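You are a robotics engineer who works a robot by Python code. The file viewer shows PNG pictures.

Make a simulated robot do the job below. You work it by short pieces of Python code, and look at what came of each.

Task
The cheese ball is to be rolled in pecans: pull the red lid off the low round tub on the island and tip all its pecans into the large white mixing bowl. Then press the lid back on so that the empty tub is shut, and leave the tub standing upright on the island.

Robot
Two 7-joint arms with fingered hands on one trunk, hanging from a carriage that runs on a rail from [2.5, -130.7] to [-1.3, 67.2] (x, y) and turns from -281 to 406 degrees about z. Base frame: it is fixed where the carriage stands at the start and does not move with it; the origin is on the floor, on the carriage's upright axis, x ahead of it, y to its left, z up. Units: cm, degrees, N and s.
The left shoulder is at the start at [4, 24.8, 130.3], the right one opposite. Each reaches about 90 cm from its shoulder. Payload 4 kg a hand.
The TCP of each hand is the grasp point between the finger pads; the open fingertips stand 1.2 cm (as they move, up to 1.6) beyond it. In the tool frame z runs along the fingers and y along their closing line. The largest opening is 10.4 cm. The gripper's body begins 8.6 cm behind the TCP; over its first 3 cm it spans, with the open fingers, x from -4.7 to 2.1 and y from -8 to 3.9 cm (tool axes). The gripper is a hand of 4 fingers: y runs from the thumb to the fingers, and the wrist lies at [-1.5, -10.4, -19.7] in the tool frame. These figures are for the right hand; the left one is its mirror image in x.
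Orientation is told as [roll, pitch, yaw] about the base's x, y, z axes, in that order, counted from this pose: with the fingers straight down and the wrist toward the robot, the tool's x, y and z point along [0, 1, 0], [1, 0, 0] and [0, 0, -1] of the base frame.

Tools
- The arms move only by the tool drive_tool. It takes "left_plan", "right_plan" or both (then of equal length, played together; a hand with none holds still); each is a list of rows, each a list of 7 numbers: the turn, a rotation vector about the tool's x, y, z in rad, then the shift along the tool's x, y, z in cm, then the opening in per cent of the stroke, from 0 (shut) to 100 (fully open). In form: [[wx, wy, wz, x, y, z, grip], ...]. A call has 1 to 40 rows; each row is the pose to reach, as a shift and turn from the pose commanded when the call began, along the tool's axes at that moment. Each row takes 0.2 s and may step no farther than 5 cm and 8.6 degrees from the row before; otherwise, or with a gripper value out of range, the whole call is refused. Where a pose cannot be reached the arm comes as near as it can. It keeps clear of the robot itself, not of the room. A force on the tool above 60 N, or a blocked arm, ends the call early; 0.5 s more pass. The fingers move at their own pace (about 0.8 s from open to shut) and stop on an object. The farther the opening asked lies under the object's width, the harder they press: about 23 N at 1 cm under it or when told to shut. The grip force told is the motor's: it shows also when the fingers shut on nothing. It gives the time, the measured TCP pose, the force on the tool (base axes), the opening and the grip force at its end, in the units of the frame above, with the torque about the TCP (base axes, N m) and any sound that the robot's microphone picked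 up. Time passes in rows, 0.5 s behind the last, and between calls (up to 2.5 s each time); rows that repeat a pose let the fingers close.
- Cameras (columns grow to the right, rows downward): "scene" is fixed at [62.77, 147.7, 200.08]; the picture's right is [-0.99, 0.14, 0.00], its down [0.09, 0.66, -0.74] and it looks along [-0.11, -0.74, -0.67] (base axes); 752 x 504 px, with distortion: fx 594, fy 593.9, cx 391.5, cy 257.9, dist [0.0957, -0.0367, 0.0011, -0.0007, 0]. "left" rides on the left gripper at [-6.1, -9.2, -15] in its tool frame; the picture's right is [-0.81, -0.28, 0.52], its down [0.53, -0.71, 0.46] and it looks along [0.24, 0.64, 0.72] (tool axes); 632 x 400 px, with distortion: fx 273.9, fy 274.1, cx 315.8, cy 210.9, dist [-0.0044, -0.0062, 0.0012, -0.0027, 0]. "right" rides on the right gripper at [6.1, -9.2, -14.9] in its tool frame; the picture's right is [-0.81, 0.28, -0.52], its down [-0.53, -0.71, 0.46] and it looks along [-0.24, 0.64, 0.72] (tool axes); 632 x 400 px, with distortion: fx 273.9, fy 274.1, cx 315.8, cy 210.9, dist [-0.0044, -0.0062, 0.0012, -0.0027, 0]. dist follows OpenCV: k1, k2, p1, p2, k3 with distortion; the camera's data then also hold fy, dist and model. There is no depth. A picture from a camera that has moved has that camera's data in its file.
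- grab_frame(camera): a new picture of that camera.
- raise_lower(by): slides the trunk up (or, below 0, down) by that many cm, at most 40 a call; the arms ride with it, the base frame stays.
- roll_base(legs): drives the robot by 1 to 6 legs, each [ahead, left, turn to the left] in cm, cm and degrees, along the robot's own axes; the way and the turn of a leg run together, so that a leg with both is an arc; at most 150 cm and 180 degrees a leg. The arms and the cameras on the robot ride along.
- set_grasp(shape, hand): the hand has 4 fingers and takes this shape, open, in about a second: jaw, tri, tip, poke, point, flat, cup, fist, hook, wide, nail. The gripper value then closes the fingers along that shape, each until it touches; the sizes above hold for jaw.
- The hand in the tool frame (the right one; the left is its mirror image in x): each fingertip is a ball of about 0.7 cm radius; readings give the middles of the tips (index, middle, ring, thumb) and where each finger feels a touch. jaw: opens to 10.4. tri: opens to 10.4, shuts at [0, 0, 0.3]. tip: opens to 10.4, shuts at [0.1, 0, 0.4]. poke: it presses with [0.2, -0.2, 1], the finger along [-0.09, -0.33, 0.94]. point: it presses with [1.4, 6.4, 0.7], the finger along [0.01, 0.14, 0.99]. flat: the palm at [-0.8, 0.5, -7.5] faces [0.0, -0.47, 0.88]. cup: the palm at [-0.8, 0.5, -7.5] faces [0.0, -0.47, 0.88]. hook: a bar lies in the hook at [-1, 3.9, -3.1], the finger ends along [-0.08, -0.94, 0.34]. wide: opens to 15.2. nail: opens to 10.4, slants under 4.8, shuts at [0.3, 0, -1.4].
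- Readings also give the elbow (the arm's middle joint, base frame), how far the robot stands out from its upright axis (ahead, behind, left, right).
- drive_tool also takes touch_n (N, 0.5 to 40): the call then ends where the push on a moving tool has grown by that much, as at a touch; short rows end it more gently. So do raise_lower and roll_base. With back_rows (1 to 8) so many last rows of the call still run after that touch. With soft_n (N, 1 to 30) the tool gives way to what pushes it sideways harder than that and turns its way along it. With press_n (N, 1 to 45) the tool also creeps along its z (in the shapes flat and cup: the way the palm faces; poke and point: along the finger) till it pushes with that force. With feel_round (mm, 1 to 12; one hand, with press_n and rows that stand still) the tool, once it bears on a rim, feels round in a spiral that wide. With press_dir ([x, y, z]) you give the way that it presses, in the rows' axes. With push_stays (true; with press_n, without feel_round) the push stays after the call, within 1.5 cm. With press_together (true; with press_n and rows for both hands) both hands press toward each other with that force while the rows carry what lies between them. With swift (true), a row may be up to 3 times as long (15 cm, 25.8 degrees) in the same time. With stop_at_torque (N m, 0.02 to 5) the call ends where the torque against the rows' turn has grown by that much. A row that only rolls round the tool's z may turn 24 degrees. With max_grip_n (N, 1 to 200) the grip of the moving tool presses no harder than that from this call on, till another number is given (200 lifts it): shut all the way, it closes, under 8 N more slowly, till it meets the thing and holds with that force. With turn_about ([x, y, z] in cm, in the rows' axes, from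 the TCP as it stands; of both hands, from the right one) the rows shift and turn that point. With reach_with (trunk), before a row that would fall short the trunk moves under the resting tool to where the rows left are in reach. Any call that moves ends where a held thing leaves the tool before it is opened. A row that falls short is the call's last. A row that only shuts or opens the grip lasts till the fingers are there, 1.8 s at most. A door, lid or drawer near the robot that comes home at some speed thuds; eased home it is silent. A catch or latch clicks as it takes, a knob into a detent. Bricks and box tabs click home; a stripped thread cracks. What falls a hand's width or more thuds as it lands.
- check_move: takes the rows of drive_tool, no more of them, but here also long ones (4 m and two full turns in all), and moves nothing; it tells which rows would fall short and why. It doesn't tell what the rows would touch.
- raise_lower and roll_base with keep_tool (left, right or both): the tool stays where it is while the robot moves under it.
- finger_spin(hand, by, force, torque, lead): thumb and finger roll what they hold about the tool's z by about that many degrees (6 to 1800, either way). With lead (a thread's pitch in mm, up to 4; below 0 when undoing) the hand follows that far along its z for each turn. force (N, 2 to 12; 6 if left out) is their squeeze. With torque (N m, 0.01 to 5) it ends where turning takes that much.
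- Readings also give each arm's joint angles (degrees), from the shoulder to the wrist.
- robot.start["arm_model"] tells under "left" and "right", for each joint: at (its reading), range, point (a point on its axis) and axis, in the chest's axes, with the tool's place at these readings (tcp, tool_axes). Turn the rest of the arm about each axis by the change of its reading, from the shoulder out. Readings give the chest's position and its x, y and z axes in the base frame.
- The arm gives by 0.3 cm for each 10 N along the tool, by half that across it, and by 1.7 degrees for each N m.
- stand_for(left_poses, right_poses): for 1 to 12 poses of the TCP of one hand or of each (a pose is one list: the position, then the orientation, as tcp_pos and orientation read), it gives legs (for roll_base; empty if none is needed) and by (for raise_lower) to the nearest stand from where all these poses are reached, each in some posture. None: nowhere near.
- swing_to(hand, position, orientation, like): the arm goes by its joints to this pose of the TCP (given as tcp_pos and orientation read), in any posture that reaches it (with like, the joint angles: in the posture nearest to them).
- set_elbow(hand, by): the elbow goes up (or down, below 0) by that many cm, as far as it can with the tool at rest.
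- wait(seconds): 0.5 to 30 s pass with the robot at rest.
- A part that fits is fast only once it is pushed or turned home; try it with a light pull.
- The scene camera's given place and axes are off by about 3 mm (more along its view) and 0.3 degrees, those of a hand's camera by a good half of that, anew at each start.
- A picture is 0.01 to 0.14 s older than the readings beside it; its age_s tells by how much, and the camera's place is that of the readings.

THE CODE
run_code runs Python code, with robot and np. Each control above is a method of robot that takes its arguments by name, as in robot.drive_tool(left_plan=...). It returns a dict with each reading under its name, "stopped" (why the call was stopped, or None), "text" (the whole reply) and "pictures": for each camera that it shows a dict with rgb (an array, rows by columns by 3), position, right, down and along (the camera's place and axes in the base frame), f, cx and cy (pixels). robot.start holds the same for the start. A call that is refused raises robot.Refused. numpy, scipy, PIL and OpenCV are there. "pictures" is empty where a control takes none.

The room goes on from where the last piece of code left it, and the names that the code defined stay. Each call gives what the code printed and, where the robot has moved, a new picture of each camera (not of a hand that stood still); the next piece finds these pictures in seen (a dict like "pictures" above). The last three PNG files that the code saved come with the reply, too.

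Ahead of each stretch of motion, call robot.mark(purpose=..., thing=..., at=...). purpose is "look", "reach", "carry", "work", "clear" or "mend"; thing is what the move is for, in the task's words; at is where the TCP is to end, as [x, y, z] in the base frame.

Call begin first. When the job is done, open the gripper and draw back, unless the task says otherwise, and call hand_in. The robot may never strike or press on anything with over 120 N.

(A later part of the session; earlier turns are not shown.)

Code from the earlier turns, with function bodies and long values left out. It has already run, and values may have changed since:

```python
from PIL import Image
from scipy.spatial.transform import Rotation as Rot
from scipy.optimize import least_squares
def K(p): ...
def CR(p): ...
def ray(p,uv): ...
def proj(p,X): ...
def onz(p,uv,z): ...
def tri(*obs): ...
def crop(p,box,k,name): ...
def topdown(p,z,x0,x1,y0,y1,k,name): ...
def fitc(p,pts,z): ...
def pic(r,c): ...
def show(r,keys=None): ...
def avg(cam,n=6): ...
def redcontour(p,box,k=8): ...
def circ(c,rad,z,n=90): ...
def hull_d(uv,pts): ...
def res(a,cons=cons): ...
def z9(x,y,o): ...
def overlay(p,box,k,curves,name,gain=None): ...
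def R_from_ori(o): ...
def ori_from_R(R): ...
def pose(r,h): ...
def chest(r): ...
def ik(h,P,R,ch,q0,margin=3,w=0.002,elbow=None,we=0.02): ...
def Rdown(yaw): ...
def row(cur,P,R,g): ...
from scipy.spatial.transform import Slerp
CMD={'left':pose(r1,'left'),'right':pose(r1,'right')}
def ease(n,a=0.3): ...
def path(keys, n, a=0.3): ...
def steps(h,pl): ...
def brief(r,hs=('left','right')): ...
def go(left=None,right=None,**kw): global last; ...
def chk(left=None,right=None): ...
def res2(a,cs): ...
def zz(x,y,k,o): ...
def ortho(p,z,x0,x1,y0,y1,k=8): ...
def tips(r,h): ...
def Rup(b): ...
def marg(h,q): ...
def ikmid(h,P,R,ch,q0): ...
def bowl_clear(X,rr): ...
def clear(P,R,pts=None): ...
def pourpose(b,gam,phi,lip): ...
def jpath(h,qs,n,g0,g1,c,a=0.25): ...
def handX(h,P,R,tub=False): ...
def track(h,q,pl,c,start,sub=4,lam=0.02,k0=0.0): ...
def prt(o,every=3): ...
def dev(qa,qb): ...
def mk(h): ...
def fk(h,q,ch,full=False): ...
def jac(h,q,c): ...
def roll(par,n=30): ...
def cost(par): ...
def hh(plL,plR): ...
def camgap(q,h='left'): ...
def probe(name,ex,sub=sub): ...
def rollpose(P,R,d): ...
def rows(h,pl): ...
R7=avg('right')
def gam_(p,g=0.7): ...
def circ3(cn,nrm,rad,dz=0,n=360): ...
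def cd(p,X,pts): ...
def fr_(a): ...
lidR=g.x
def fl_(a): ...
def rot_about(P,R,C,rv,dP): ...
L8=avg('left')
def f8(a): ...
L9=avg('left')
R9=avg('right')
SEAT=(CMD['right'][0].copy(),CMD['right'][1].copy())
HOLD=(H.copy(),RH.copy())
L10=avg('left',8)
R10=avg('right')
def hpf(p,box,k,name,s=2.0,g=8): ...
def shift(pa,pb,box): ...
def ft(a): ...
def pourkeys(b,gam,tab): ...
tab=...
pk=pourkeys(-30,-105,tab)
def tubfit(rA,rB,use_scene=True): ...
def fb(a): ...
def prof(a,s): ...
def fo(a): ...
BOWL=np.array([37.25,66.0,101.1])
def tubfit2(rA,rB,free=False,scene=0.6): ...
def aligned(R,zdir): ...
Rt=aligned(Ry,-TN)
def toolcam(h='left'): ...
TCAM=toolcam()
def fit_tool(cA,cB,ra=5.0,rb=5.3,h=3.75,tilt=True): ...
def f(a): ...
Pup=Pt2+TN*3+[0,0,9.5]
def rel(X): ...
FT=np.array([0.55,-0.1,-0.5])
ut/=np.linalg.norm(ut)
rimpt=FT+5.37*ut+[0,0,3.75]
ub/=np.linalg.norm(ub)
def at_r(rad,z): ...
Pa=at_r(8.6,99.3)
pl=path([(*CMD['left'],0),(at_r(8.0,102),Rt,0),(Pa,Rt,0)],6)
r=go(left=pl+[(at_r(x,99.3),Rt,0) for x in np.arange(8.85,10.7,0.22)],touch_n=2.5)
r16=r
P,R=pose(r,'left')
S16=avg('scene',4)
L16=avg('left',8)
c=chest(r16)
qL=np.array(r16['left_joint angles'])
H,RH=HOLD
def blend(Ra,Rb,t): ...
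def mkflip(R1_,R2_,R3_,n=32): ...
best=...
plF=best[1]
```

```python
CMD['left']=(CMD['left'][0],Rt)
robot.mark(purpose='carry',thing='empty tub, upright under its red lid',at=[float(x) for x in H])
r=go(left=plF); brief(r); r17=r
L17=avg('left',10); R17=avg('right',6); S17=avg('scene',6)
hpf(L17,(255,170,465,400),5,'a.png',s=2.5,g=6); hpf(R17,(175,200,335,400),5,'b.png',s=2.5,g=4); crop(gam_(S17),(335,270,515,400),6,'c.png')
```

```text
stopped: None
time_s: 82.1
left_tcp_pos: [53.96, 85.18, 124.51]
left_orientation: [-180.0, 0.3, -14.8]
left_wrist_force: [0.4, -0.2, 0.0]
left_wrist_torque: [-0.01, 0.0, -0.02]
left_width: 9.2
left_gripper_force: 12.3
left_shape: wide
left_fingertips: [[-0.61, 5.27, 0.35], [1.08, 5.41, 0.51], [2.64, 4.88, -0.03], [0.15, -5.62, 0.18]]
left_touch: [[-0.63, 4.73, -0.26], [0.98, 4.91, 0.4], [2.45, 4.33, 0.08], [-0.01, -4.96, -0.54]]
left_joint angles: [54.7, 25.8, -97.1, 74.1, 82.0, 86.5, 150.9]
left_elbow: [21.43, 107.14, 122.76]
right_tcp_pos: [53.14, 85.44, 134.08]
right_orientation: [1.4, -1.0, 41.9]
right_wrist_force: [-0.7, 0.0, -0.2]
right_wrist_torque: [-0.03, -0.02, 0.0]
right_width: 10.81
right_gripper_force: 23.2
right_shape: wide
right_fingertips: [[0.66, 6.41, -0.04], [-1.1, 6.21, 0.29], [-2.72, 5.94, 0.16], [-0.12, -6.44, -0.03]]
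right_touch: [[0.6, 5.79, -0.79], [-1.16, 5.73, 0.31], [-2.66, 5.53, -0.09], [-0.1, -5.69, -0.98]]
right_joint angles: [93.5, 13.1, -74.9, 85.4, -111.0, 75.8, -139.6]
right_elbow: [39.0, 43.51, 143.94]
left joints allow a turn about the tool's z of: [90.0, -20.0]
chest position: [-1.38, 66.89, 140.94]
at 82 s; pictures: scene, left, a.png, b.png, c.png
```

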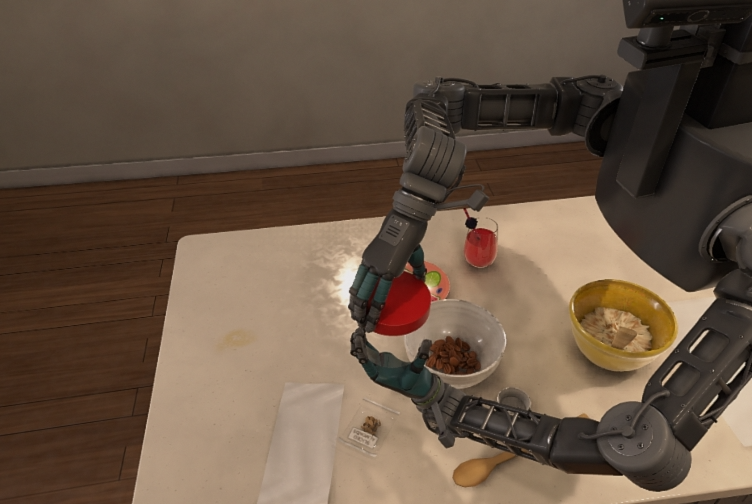

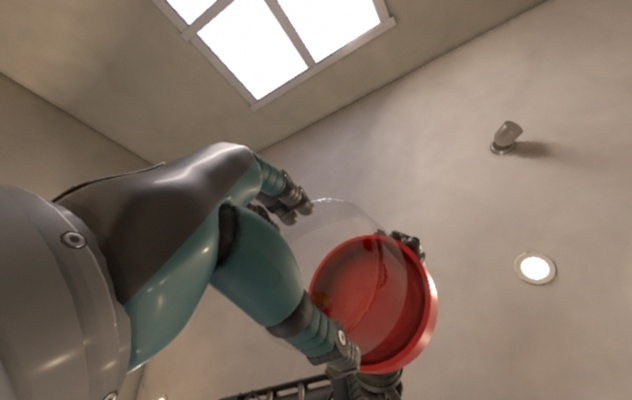

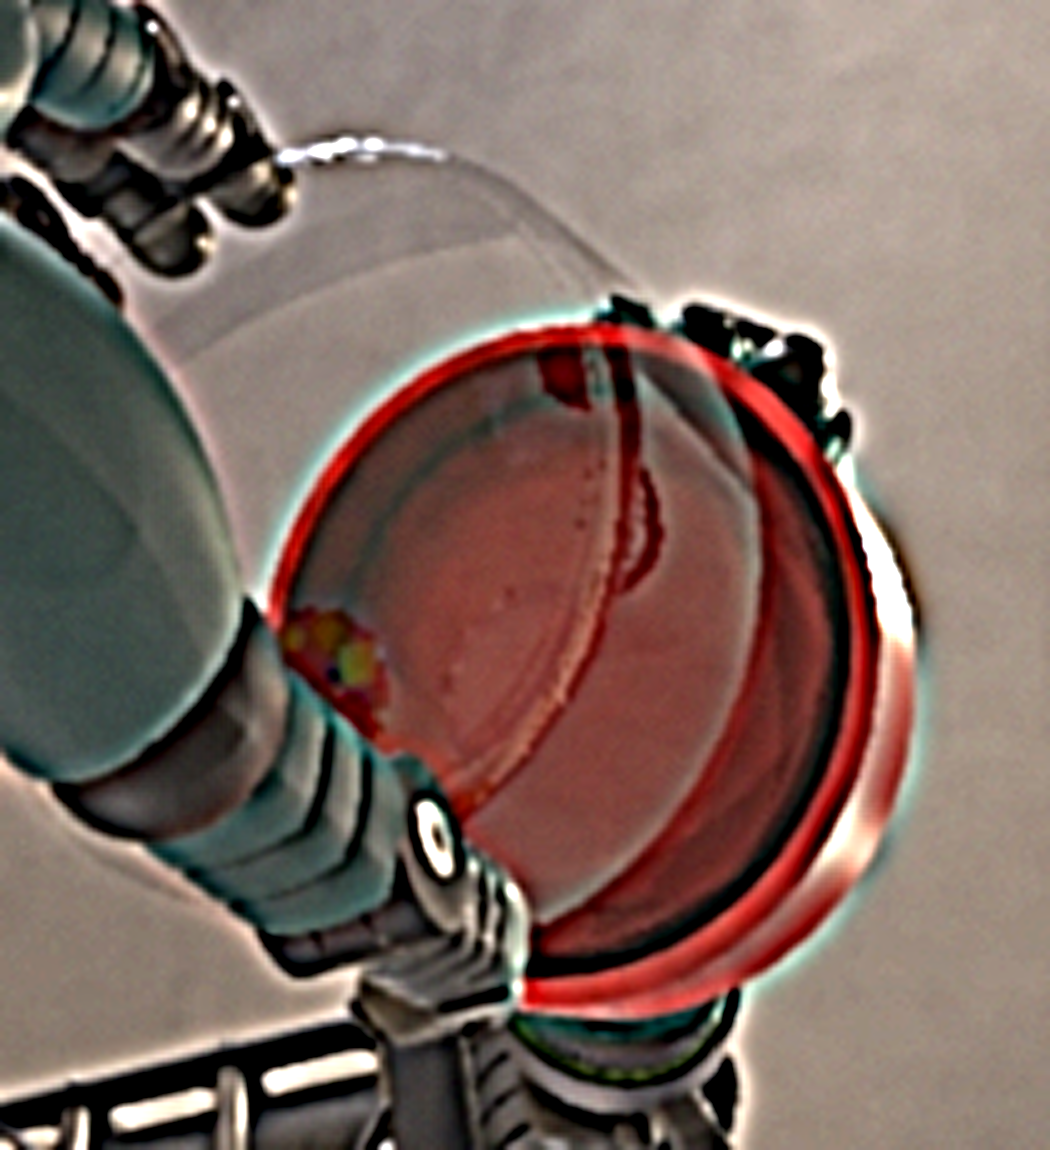

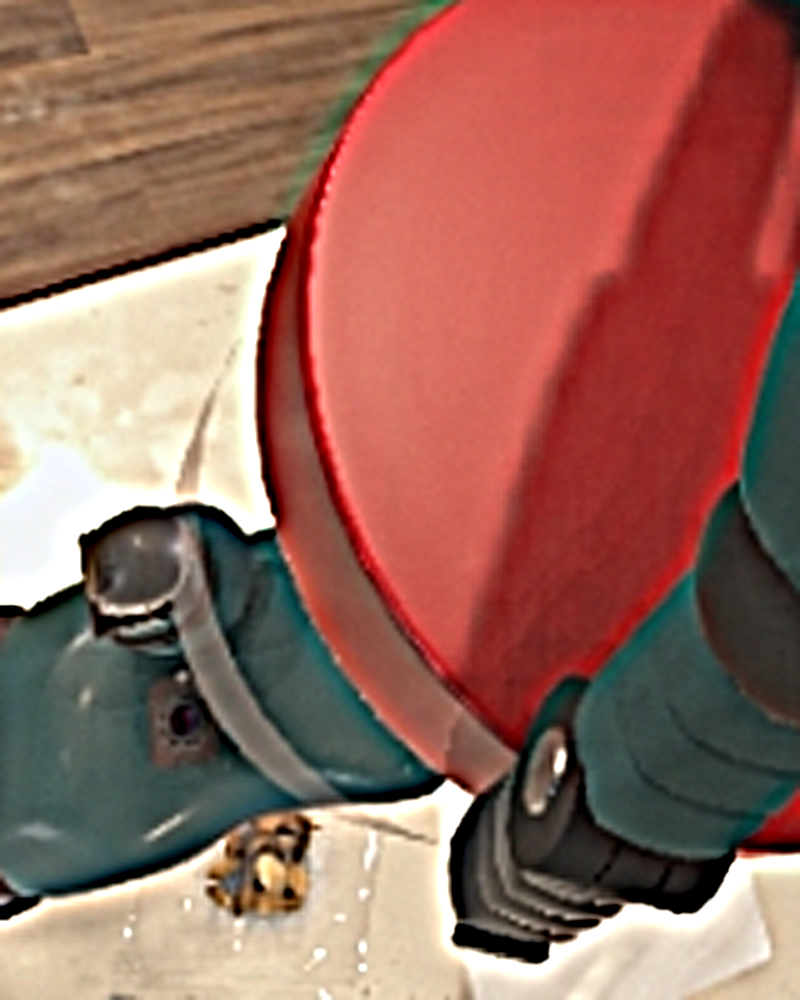

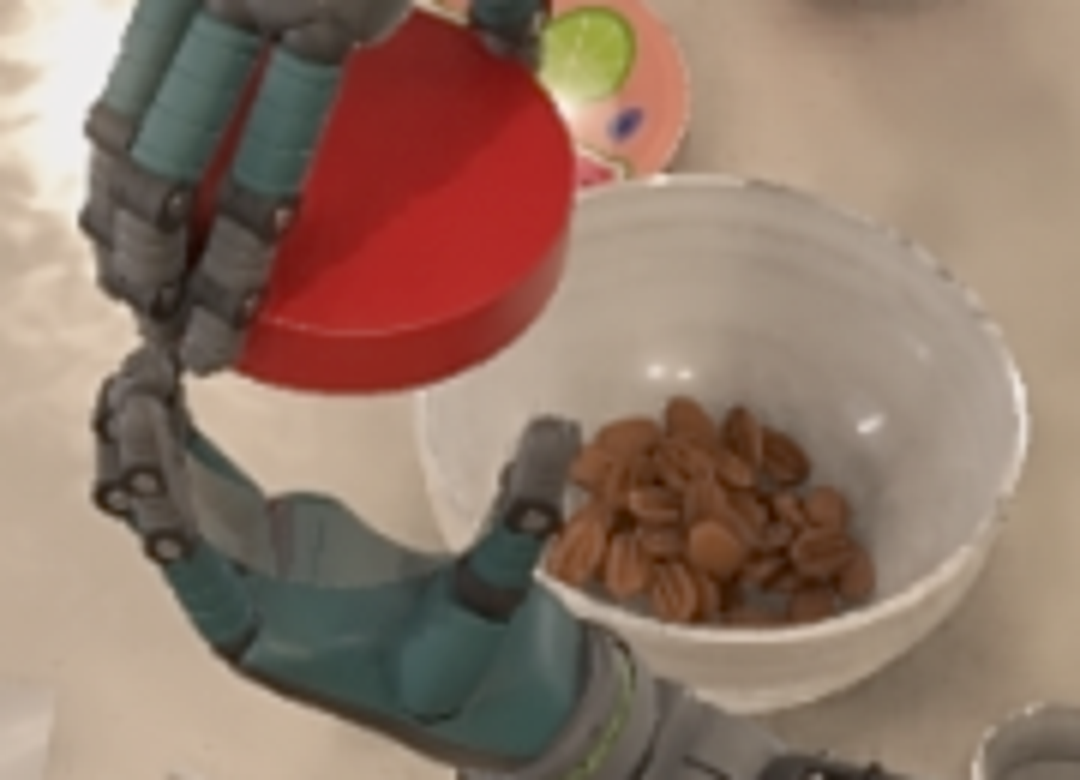

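```python
from scipy.ndimage import map_coordinates
def edges(p,X,feat,w=3.0,sign=1,mask=None):
    uv=proj(p,X); t=np.roll(uv,-1,0)-np.roll(uv,1,0); nn=np.c_[t[:,1],-t[:,0]]; nn/=np.linalg.norm(nn,axis=1)[:,None]
    nn*=np.sign(((uv-uv.mean(0))*nn).sum(1))[:,None]; s=np.linspace(-w,w,41); out=[]
    for u,n_ in zip(uv,nn):
        if mask is not None and not mask(u): continue
        q=u+np.outer(s,n_); v=map_coordinates(feat,[q[:,1],q[:,0]],order=3,mode='nearest'); g=sign*np.gradient(v); i=g.argmax()
        if 1<i<39: out.append(u+s[i]*n_)
    return np.array(out)
def red(p): f=p['rgb'].astype(float); return f[...,1]
TC_=lambda p: dict(TCAM,rgb=p['rgb'])
o=(255,170); Z5=lambda L,o=o:[zz(*u,5,o) for u in L]
footN=Z5([(300,148),(370,140),(450,157),(520,200),(580,265),(622,350),(638,440),(632,540),(605,630),(560,715),(500,790)])
rimN=Z5([(690,350),(735,430),(758,520),(756,620),(735,715),(690,800),(625,872),(550,920)])
rimF=Z5([(190,357),(270,305),(370,262),(450,243),(520,237)])
def f(a):
    n=[a[3],a[4],1]; return np.r_[cd(TCAM,circ3(a[:3],n,5.02),footN),cd(TCAM,circ3(a[:3],n,a[5],a[6]),rimN+rimF)]
g=least_squares(f,[.5,-.1,-.5,0,0,5.37,3.75],loss='soft_l1'); tubT=g.x; print('tub',g.x,np.degrees(g.x[3:5]),g.fun.round(1))
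nT=np.array([tubT[3],tubT[4],1]); nT/=np.linalg.norm(nT); print('rim centre',tubT[:3]+nT*tubT[6])
hpf(L17,(280,185,450,385),6,'a.png',s=3,g=2); hpf(L9,(265,185,435,385),6,'b.png',s=3,g=2)
overlay(TC_(gam_(L17)),(255,170,465,400),5,[circ3(tubT[:3],nT,5.02,0,150),circ3(tubT[:3],nT,tubT[5],tubT[6],150)],'c.png')
```

```text
tub [ 0.64  0.07 -0.32  0.05  0.06  5.53  4.51] [2.81 3.48] [-0.4  0.4  0.4 -0.3 -0.3 -0.   0.   0.1 -0.1 -0.1  0.2  0.4  0.1 -0.  -0.4  0.2  0.1  0.  -0.3  3.  -0.4 -1.8 -0.8  1.6]
rim centre [0.86 0.35 4.18]
at 82 s; pictures: a.png, b.png, c.png
```

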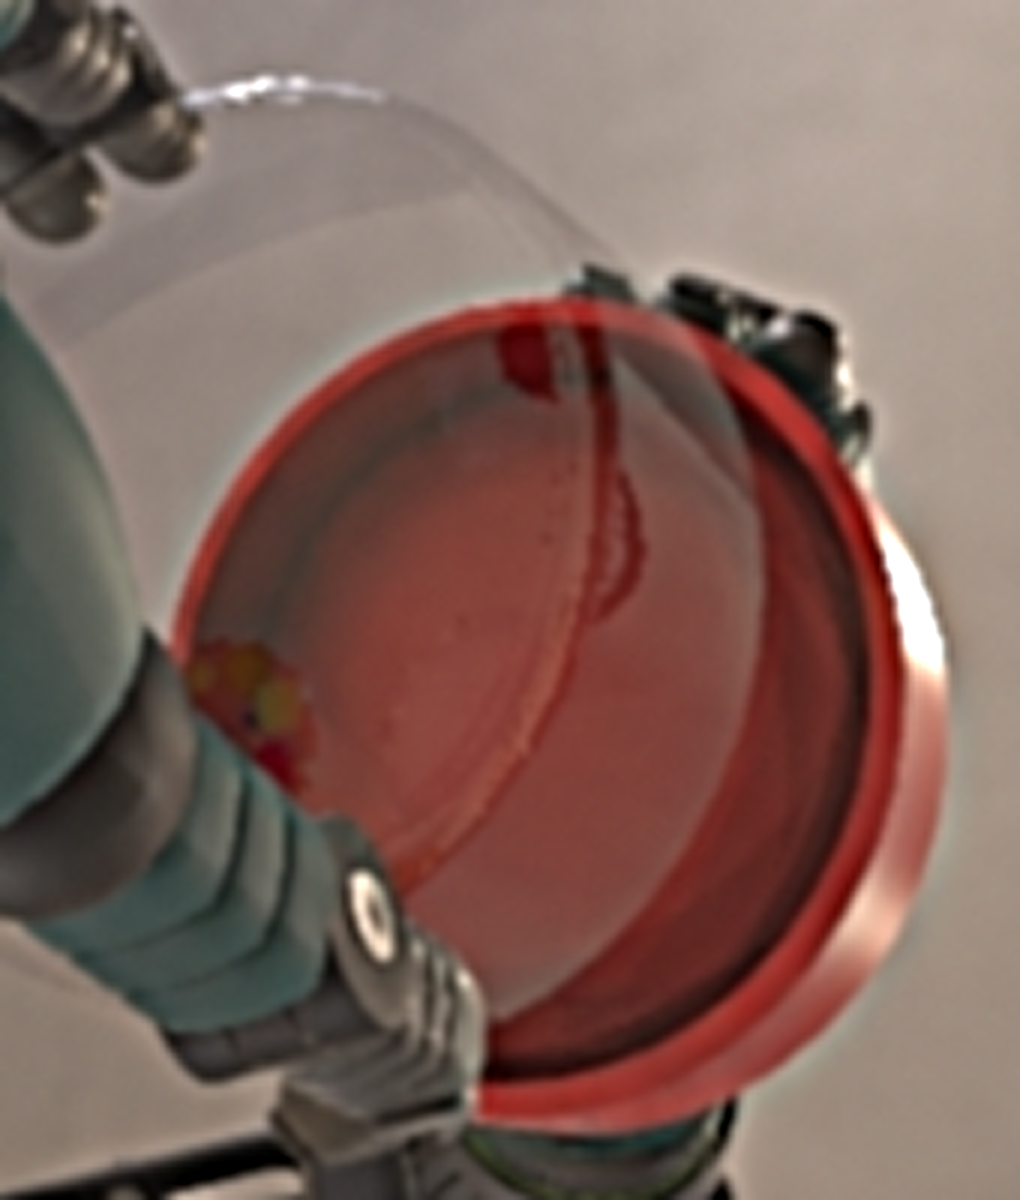

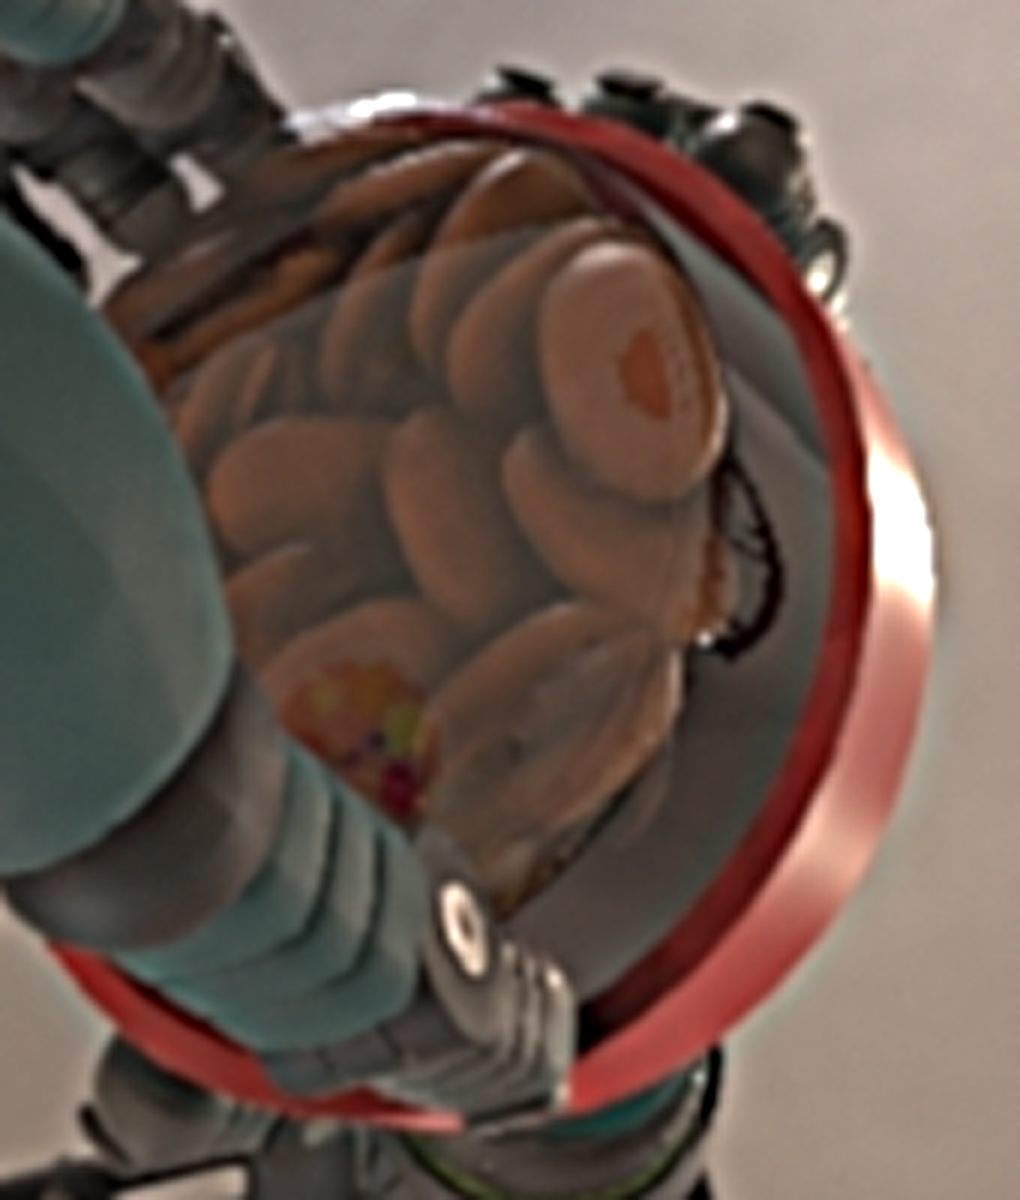

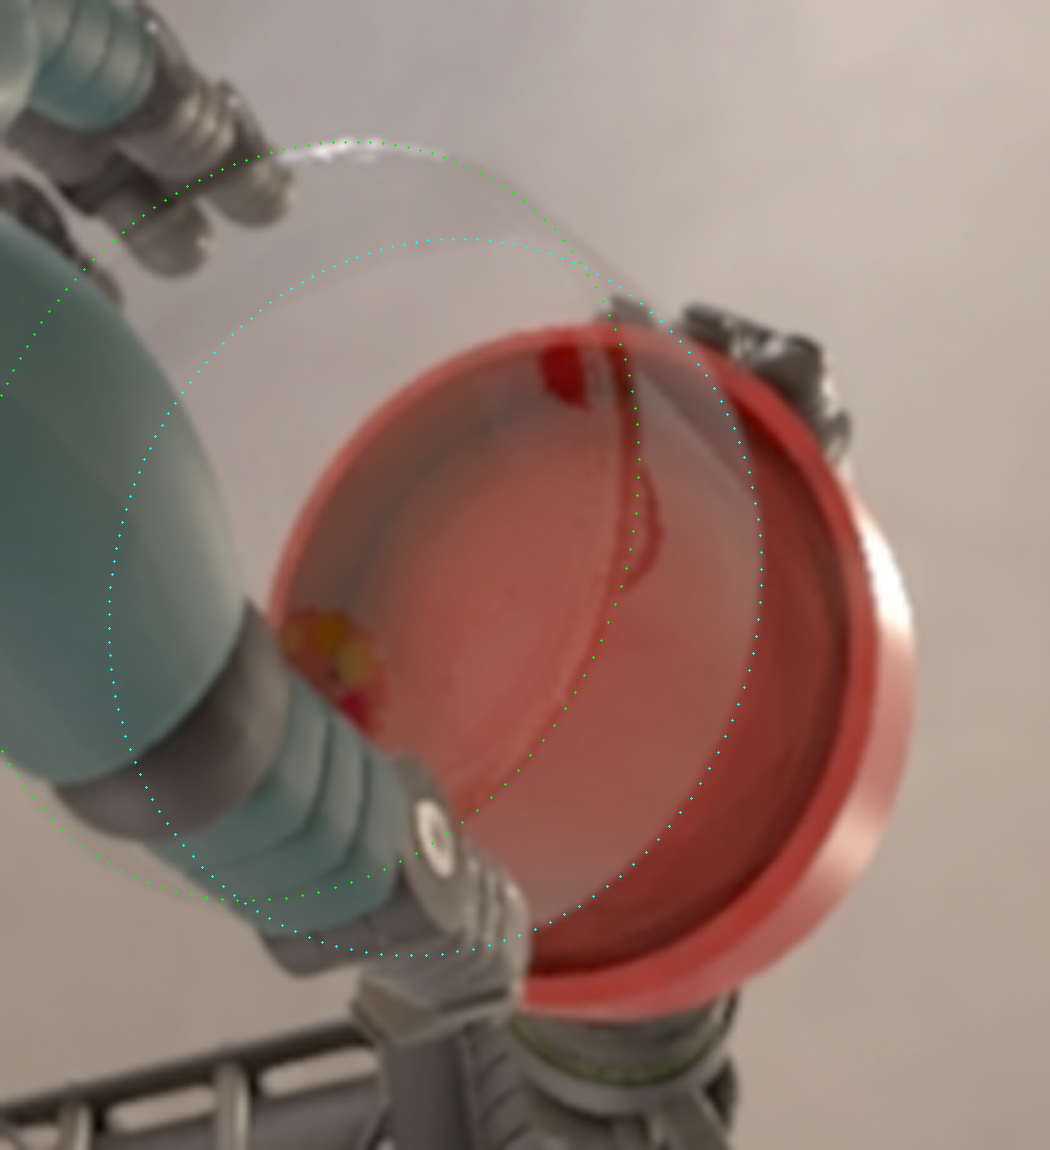

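```python
LIME=np.array([37.0,38.45,92.07])
def mirror_n(p,uv,zplane):
    o_,d=ray(p,uv); X=o_+d*(zplane-o_[2])/d[2]; w=(LIME-X)/np.linalg.norm(LIME-X); n=d-w; return n/np.linalg.norm(n)
def toolfr(p):
    # tool axes as the camera has them
    Rw=CR(p).T@CR(TCAM); return np.array(p['position'])-Rw@TCAM['position'],Rw
for nm,p,uv in (('L8',L8,zz(368,712,4,(240,130))),('L9',L9,zz(403,727,6,(265,185))),('L10',L10,zz(405,565,5,(255,190))),('L17',L17,zz(355,665,5,(255,170)))):
    n=mirror_n(p,uv,124.1); Pw,Rw=toolfr(p); print(nm,'world tilt',np.degrees(n[:2]),'tool tilt',np.degrees((Rw.T@n)[:2]))
def lidfit(p,a0,maskO,maskT,maskI,fixed=None):
    feat=p['rgb'][...,1].astype(float); pc=TC_(p); a=np.array(a0,float)
    return
b17=Z5([(272,605),(300,520),(355,435),(430,372),(510,333),(590,324),(680,340),(770,395),(835,470),(870,560),(877,660),(860,760),(820,850),(755,925),(680,975),(600,1000)])
i17=Z5([(288,610),(315,530),(370,450),(440,387),(520,350),(600,345),(735,402),(800,470),(838,560),(848,660),(832,755),(790,840),(730,908),(660,952),(580,972)])
t17=Z5([(912,640),(913,730),(890,830),(845,905),(780,970),(700,1008),(620,1018)])
Z6=lambda L,o:[zz(*u,6,o) for u in L]
b9=Z6([(500,102),(580,110),(670,152),(755,228),(820,325),(860,430),(870,540),(858,670),(820,790),(760,900),(680,990),(590,1055),(60,960),(120,1030),(200,1085),(300,1112)],(265,185))
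i9=Z6([(640,185),(720,250),(785,330),(825,440),(835,540),(822,660),(788,770),(730,870),(660,950),(590,1005)],(265,185))
t9=Z6([(930,500),(935,600),(915,740),(870,860),(800,965),(720,1045),(620,1105)],(265,185))
def lf(a,b,i,t,d): 
    n=[a[3],a[4],1]; return np.r_[cd(TCAM,circ3(a[:3],n,5.9),b),cd(TCAM,circ3(a[:3],n,d[0]),i),cd(TCAM,circ3(a[:3],n,5.9,d[1]),t)]
g=least_squares(lambda a:np.r_[lf(a[:5],b17,i17,t17,a[10:]),lf(a[5:10],b9,i9,t9,a[10:]),(a[3:5]-a[8:10])*60],[.5,-.2,8.4,0,0,.5,-.2,1.5,0,0,5.45,2.35],loss='soft_l1')
print('lid now',g.x[:3],np.degrees(g.x[3:5]),'seated',g.x[5:8],np.degrees(g.x[8:10]),g.x[10:],g.fun.std()); lidT=g.x.copy()
f9=Z6([(300,112),(340,98),(400,92),(640,215),(695,300),(725,400),(720,530),(690,650),(640,770),(570,860),(510,915)],(265,185))
print('foot then',fit_tool(f9,None,5.02,tilt=False),'foot now',fit_tool(footN,None,5.02,tilt=False),fit_tool(footN,rimN,5.02,5.37,3.73))
overlay(TC_(gam_(L17)),(280,185,450,385),6,[circ3(g.x[:3],[*g.x[3:5],1],5.9,0,150),circ3(g.x[:3],[*g.x[3:5],1],g.x[10],0,150),circ3(g.x[:3],[*g.x[3:5],1],5.9,g.x[11],150)],'a.png')
```

```text
L8 world tilt [18.33 13.44] tool tilt [-18.03  14.14]
L9 world tilt [18.5  13.57] tool tilt [-18.09  14.44]
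L10 world tilt [18.91 13.97] tool tilt [-18.65  14.52]
L17 world tilt [19.23 12.98] tool tilt [-17.64  14.98]
lid now [0.53 0.06 8.5 ] [-1.43 -2.73] seated [ 0.48 -0.17  1.7 ] [-0.6   0.35] [5.49 2.53] 0.6751798580038658
foot then (array([ 0.47, -0.21, -0.26]), array([-0., -0.]), np.float64(0.42)) foot now (array([ 0.55, -0.26, -0.76]), array([0., 0.]), np.float64(0.5)) (array([ 0.57, -0.17, -0.58]), array([-0.19,  0.79]), np.float64(0.55))
at 82 s; pictures: a.png
```

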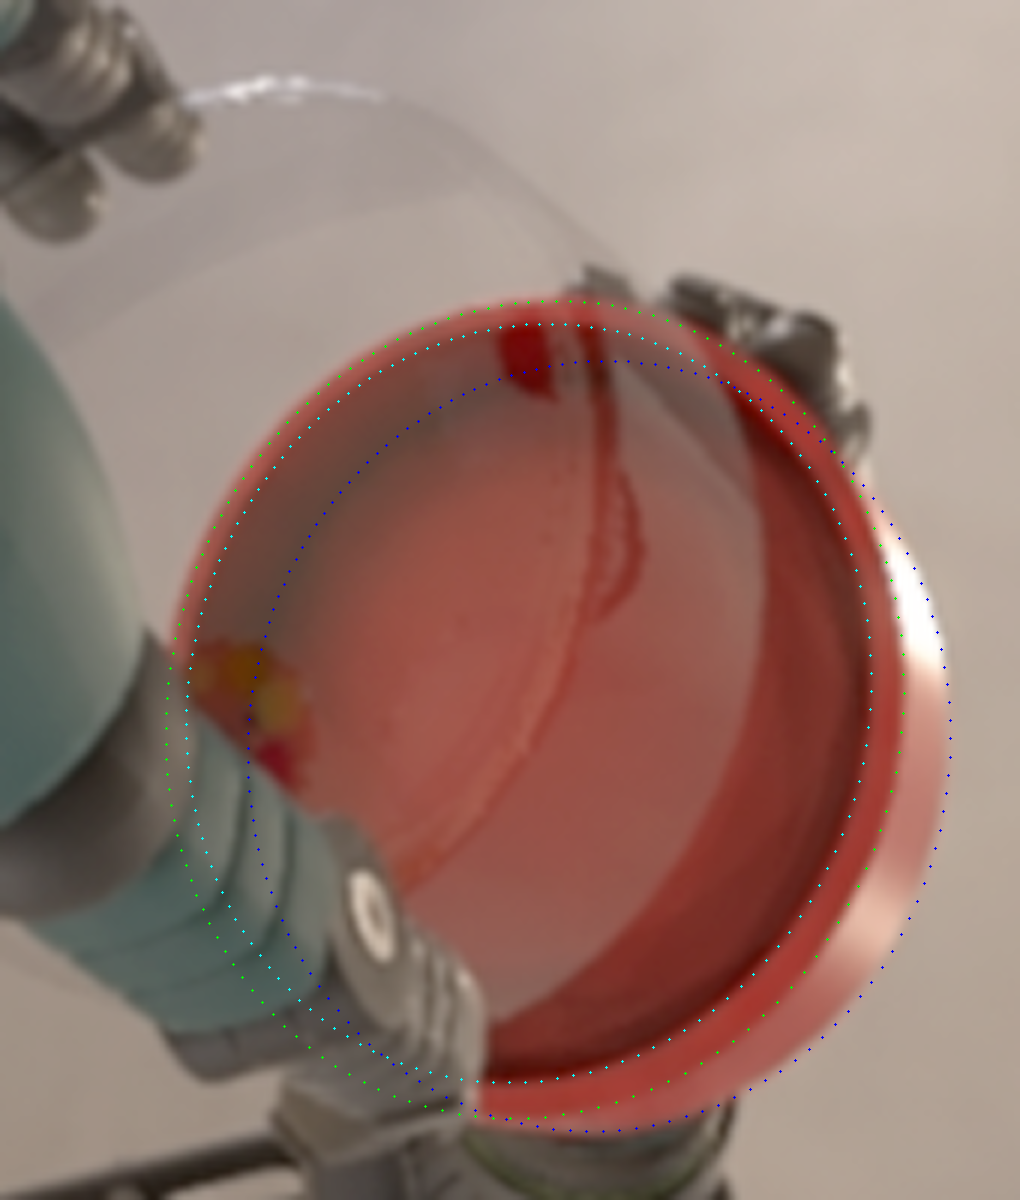

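```python
print('lid in right hand, px shift',shift(R9,R17,(225,200,275,250)),shift(R9,R17,(345,335,392,375)))
Pl_,Rl_=pose(r17,'left')
dxy=Rl_@np.array([0.09,0.0,0]); dxy[2]=0
Pn=SEAT[0]+dxy+[0,0,2.45]
plR=path([(*CMD['right'],0),(Pn,SEAT[1],0)],5); plL=[(H,RH,0)]*5
robot.mark(purpose='carry',thing='red lid, onto the empty tub',at=[float(x) for x in Pn])
r=go(left=plL,right=plR,max_grip_n=22); brief(r); r18=r
L18=avg('left',10); R18=avg('right',6)
hpf(L18,(270,185,440,385),6,'a.png',s=3,g=2); hpf(R18,(195,220,305,380),7,'b.png',s=2.5,g=2)
```

```text
lid in right hand, px shift (array([-1.62,  8.  ]), 0.84) (array([1.75, 0.12]), 1.0)
stopped: None
time_s: 83.6
left_tcp_pos: [53.8, 85.13, 124.5]
left_orientation: [-179.9, 0.2, -14.9]
left_wrist_force: [-0.6, -0.2, -2.0]
left_wrist_torque: [-0.01, -0.05, 0.0]
left_width: 9.07
left_gripper_force: 22.0
left_shape: wide
left_fingertips: [[-0.63, 5.28, 0.37], [1.06, 5.28, 0.37], [2.78, 4.79, -0.01], [-0.03, -5.69, 0.08]]
left_touch: [[-0.63, 4.93, 0.27], [1.12, 4.8, 0.46], [2.51, 4.19, 0.03], [-0.06, -5.14, -0.55]]
left_joint angles: [54.6, 25.7, -97.1, 73.8, 81.9, 86.7, 151.0]
left_elbow: [21.12, 107.19, 122.83]
right_tcp_pos: [53.42, 85.34, 129.38]
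right_orientation: [1.5, -1.0, 41.9]
right_wrist_force: [0.1, -0.3, 1.2]
right_wrist_torque: [0.01, 0.01, 0.02]
right_width: 10.76
right_gripper_force: 22.4
right_shape: wide
right_fingertips: [[0.63, 6.51, -0.02], [-1.1, 6.21, 0.29], [-2.72, 5.94, 0.16], [0.0, -6.35, 0.06]]
right_touch: [[0.59, 5.77, -0.85], [-1.11, 5.79, 0.31], [-2.56, 5.48, -0.14], [-0.05, -5.79, -1.0]]
right_joint angles: [89.8, 14.3, -77.8, 87.5, -114.4, 72.1, -138.0]
right_elbow: [38.92, 43.03, 141.67]
left joints allow a turn about the tool's z of: [90.0, -20.0]
right joints allow a turn about the tool's z of: [110.0, -20.0]
chest position: [-1.37, 66.88, 140.94]
at 84 s; pictures: scene, right, a.png, b.png
```

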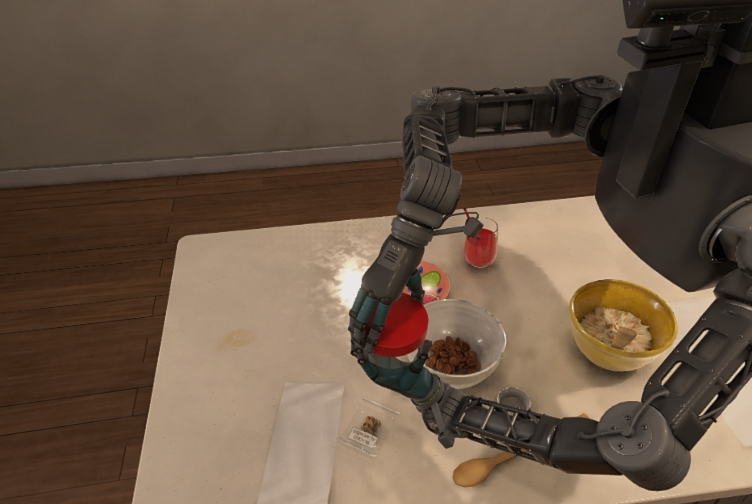

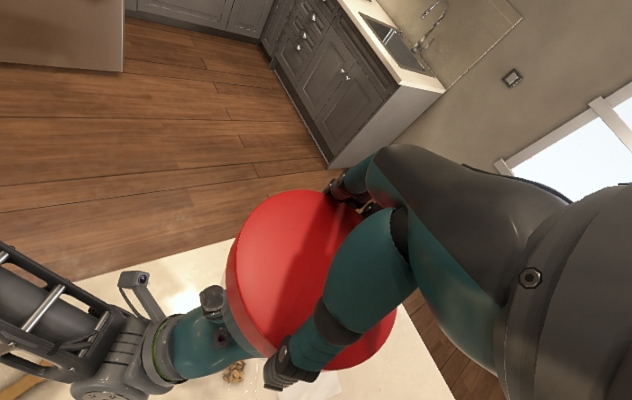

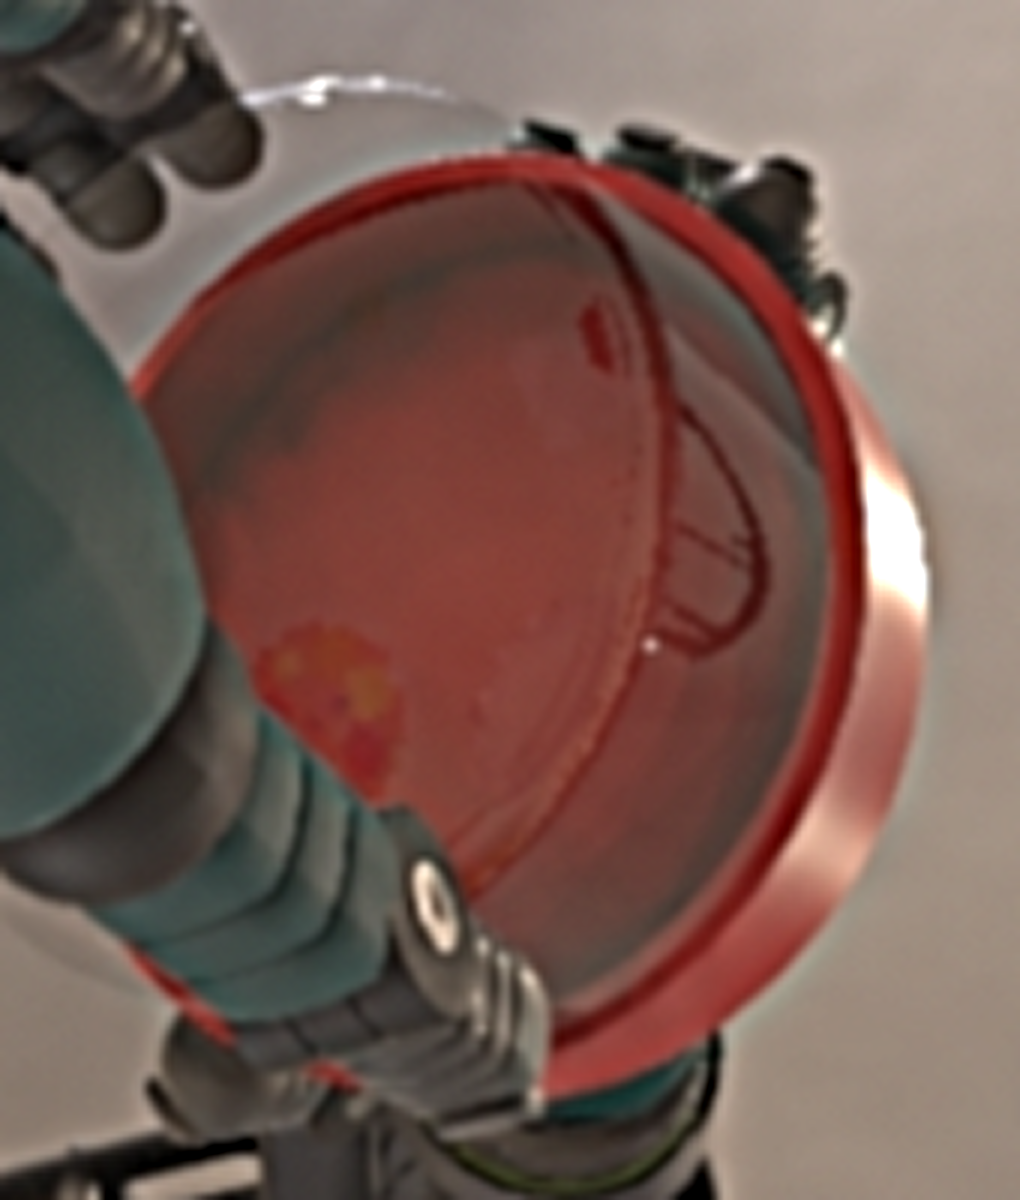

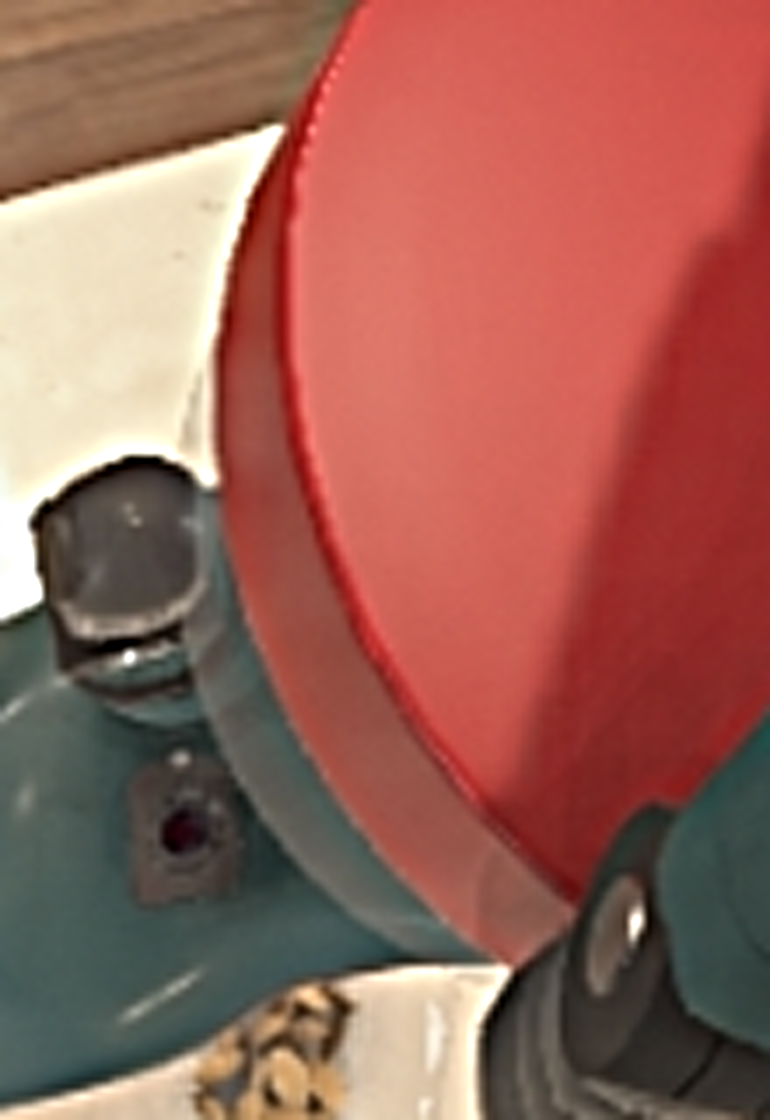

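```python
o18=(270,185)
b18=Z6([(135,385),(200,298),(290,225),(390,176),(480,156),(570,158),(660,185),(740,245),(810,330),(855,440),(868,550),(855,670),(820,785),(760,895),(680,985),(590,1045),(135,965),(225,1035),(340,1088)],o18)
i18=Z6([(160,395),(220,312),(300,245),(400,197),(490,180),(660,220),(735,285),(795,380),(826,480),(830,580),(815,690),(775,795),(715,890),(640,965),(570,1005)],o18)
t18=Z6([(922,540),(925,640),(903,760),(858,880),(790,975),(710,1045),(610,1088)],o18)
foot18=Z6([(260,95),(340,78),(420,88),(500,125),(590,210),(650,320),(680,430),(672,560),(640,670),(590,770),(520,860),(25,935),(100,980)],o18)
for w in (0.1,200):
    g=least_squares(lambda a:np.r_[lf(a,b18,i18,t18,lidT[10:]),(a[3:5]-lidT[8:10])*w],[.5,-.2,3.8,0,0],loss='soft_l1'); print('lid',g.x[:3],np.degrees(g.x[3:5]),g.fun.std())
lid18=g.x
print('foot',fit_tool(foot18,None,5.02,tilt=False),fit_tool(foot18[:-2],None,5.02,tilt=False))
ff=fit_tool(foot18,None,5.02,tilt=False)[0]
overlay(TC_(gam_(L18)),(270,185,440,385),6,[circ3(lid18[:3],[*lid18[3:5],1],5.9,0,150),circ3(lid18[:3],[*lid18[3:5],1],5.49,0,150),circ3(ff,[0,0,1],5.02,0,150),circ3([.57,-.17,-.58],[0,0.013,1],5.37,3.73,150)],'a.png')
im=Image.fromarray(np.clip((L18['rgb'].astype(float)-[60,20,20])*2.2,0,255).astype(np.uint8)).crop((345,200,430,375)).resize((85*7,175*7),Image.BICUBIC); im.save('b.png')
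# lid in the right hand, then and now
def rfit(p):
    feat=p['rgb'][...,1].astype(float)-p['rgb'][...,0].astype(float)
    pc=dict(R7); X=circ3(lidR[:3],[lidR[3],lidR[4],1],5.9,0,120); Xb=circ3(lidR[:3],[lidR[3],lidR[4],1],5.9,-lidR[5],120)
    e1=edges(pc,X,feat,5,1,lambda u:(u[1]<215 and u[0]<318) or (u[1]>318 and u[0]>335)); e2=edges(pc,Xb,feat,5,1,lambda u:u[0]<258 and u[1]>255)
    g=least_squares(lambda a:np.r_[cd(R7,circ3(a[:3],[a[3],a[4],1],5.9),e1),cd(R7,circ3(a[:3],[a[3],a[4],1],5.9,-2.33),e2)],lidR[:5],loss='soft_l1',f_scale=0.5)
    return g.x[:3],np.degrees(g.x[3:5]),g.fun.std().round(2)
for nm,p in (('R7',R7),('R9',R9),('R10',R10),('R17',R17),('R18',R18)): print(nm,rfit(p))
```

```text
lid [0.47 0.21 3.71] [-2.1  -1.63] 0.5747046724559203
lid [0.49 0.24 3.79] [-0.84 -0.75] 0.9216622295017662
foot (array([ 0.53, -0.08, -0.34]), array([-0.  ,  0.01]), np.float64(0.97)) (array([ 0.53, -0.39, -0.87]), array([0., 0.]), np.float64(0.6))
R7 (array([ 53.69,  84.1 , 134.17]), array([-1.52,  1.82]), np.float64(0.15))
R9 (array([ 53.71,  84.08, 134.2 ]), array([-1.04,  1.5 ]), np.float64(0.18))
R10 (array([ 53.69,  84.08, 134.16]), array([-1.9 ,  2.09]), np.float64(0.21))
R17 (array([ 53.73,  84.05, 134.1 ]), array([-3.18,  3.1 ]), np.float64(0.16))
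R18 (array([ 53.72,  84.06, 134.12]), array([-2.08,  3.3 ]), np.float64(0.14))
at 84 s; pictures: a.png, b.png
```

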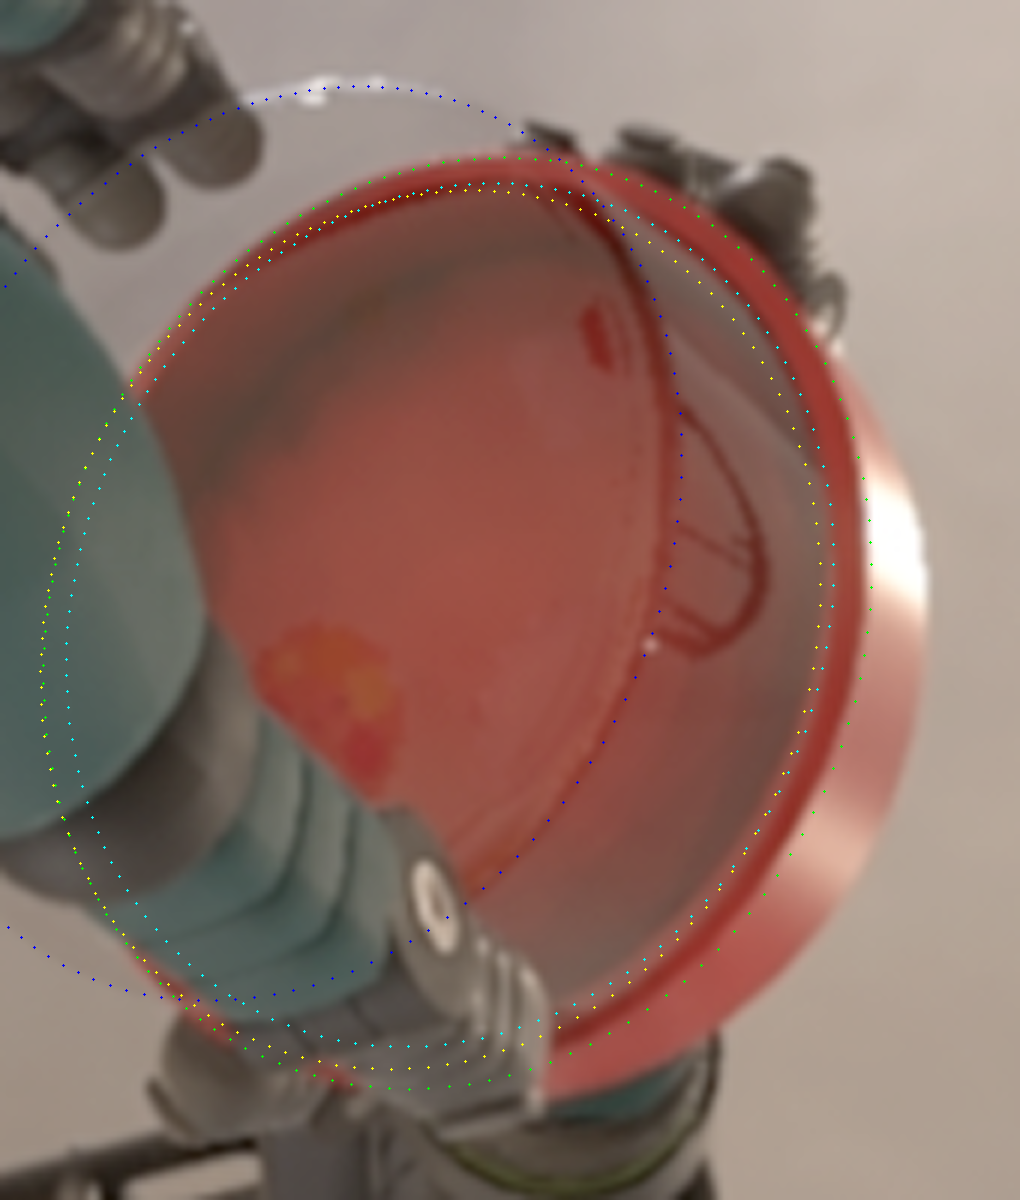

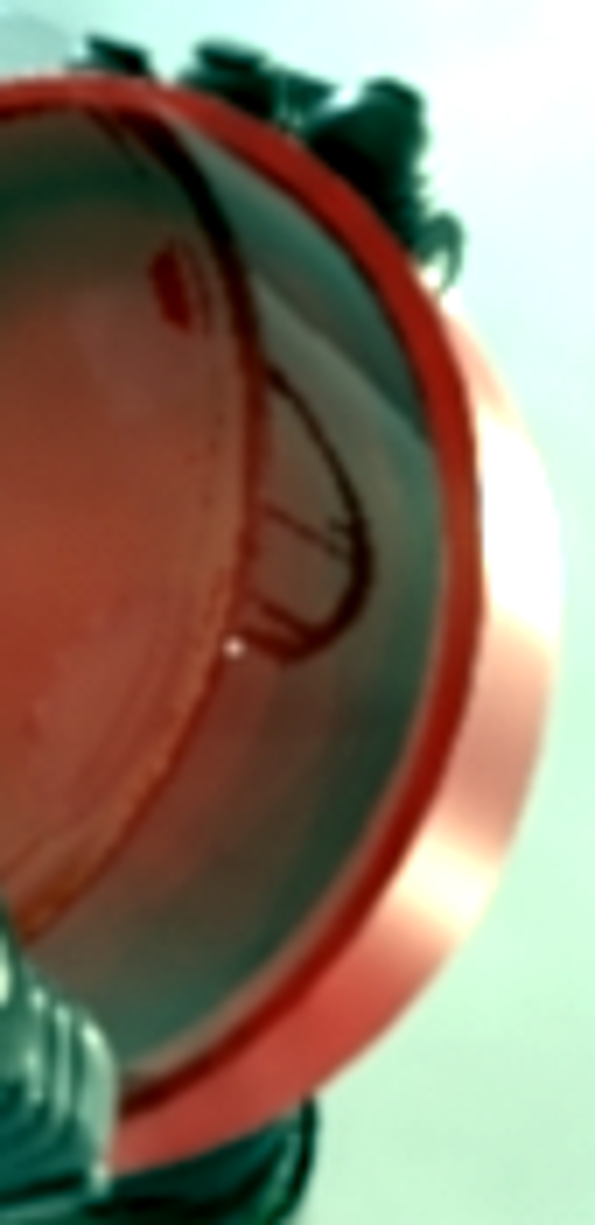

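```python
n=mirror_n(L18,zz(365,690,6,(270,185)),124.1); Pw,Rw=toolfr(L18); print('tub tilt vs seated',np.degrees((Rw.T@n)[:2])-[-18.09,14.44])
Pl_,Rl_=pose(r18,'left')
Csk=Pl_+Rl_@[0.47,0.21,3.6]; Pc,Rc=CMD['right']; Pm_=pose(r18,'right')[0]
dn=Rl_@np.radians([1.55,2.1,0]); rv=np.cross([0,0,1],dn); dP=Rl_@np.array([0.08,-0.35,0]); dP[2]=0
Pa,Ra=rot_about(Pc,Rc,Csk+(Pc-Pm_),rv,dP); print(Pa-Pc,np.degrees(rv))
plR=[((Pa+Pc)/2,blend(Rc,Ra,.5),0),(Pa-[0,0,0.1],Ra,0)]+[(Pa-[0,0,d],Ra,0) for d in np.arange(0.3,2.41,0.21)]
robot.mark(purpose='work',thing='red lid, pressed onto the tub',at=[float(x) for x in plR[-1][0]])
r=go(right=plR,touch_n=5); brief(r); r19=r
L19=avg('left',6); hpf(L19,(270,185,440,385),6,'a.png',s=3,g=2)
```

```text
tub tilt vs seated [-0.13  0.76]
[-0.32 -0.03  0.04] [ 2.04  1.63 -0.  ]
stopped: None
time_s: 86.6
left_tcp_pos: [53.79, 85.15, 124.45]
left_orientation: [-179.9, 0.2, -14.8]
left_wrist_force: [1.3, -0.3, -3.9]
left_wrist_torque: [0.01, -0.03, -0.01]
left_width: 9.07
left_gripper_force: 22.2
left_shape: wide
left_fingertips: [[-0.63, 5.28, 0.37], [1.06, 5.28, 0.37], [2.78, 4.79, -0.01], [-0.03, -5.69, 0.08]]
left_touch: [[-0.64, 4.89, 0.32], [1.02, 4.9, 0.5], [2.55, 4.19, 0.13], [-0.01, -5.09, -0.42]]
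left_joint angles: [54.6, 25.7, -97.1, 73.8, 81.9, 86.6, 151.0]
left_elbow: [21.12, 107.19, 122.83]
right_tcp_pos: [53.23, 85.28, 127.04]
right_orientation: [4.0, -1.2, 41.9]
right_wrist_force: [-0.5, 0.0, 3.0]
right_wrist_torque: [0.01, 0.07, -0.03]
right_width: 10.82
right_gripper_force: 21.6
right_shape: wide
right_fingertips: [[0.63, 6.51, -0.02], [-1.08, 6.22, 0.33], [-2.72, 5.94, 0.16], [0.15, -6.29, 0.01]]
right_touch: [[0.6, 5.82, -0.79], [-1.14, 5.82, 0.32], [-2.57, 5.51, -0.09], [0.11, -5.77, -0.94]]
right_joint angles: [87.1, 15.9, -78.4, 89.1, -115.2, 69.2, -136.8]
right_elbow: [39.25, 42.21, 139.85]
right joints allow a turn about the tool's z of: [110.0, -20.0]
chest position: [-1.37, 66.88, 140.94]
at 87 s; pictures: scene, right, a.png
```

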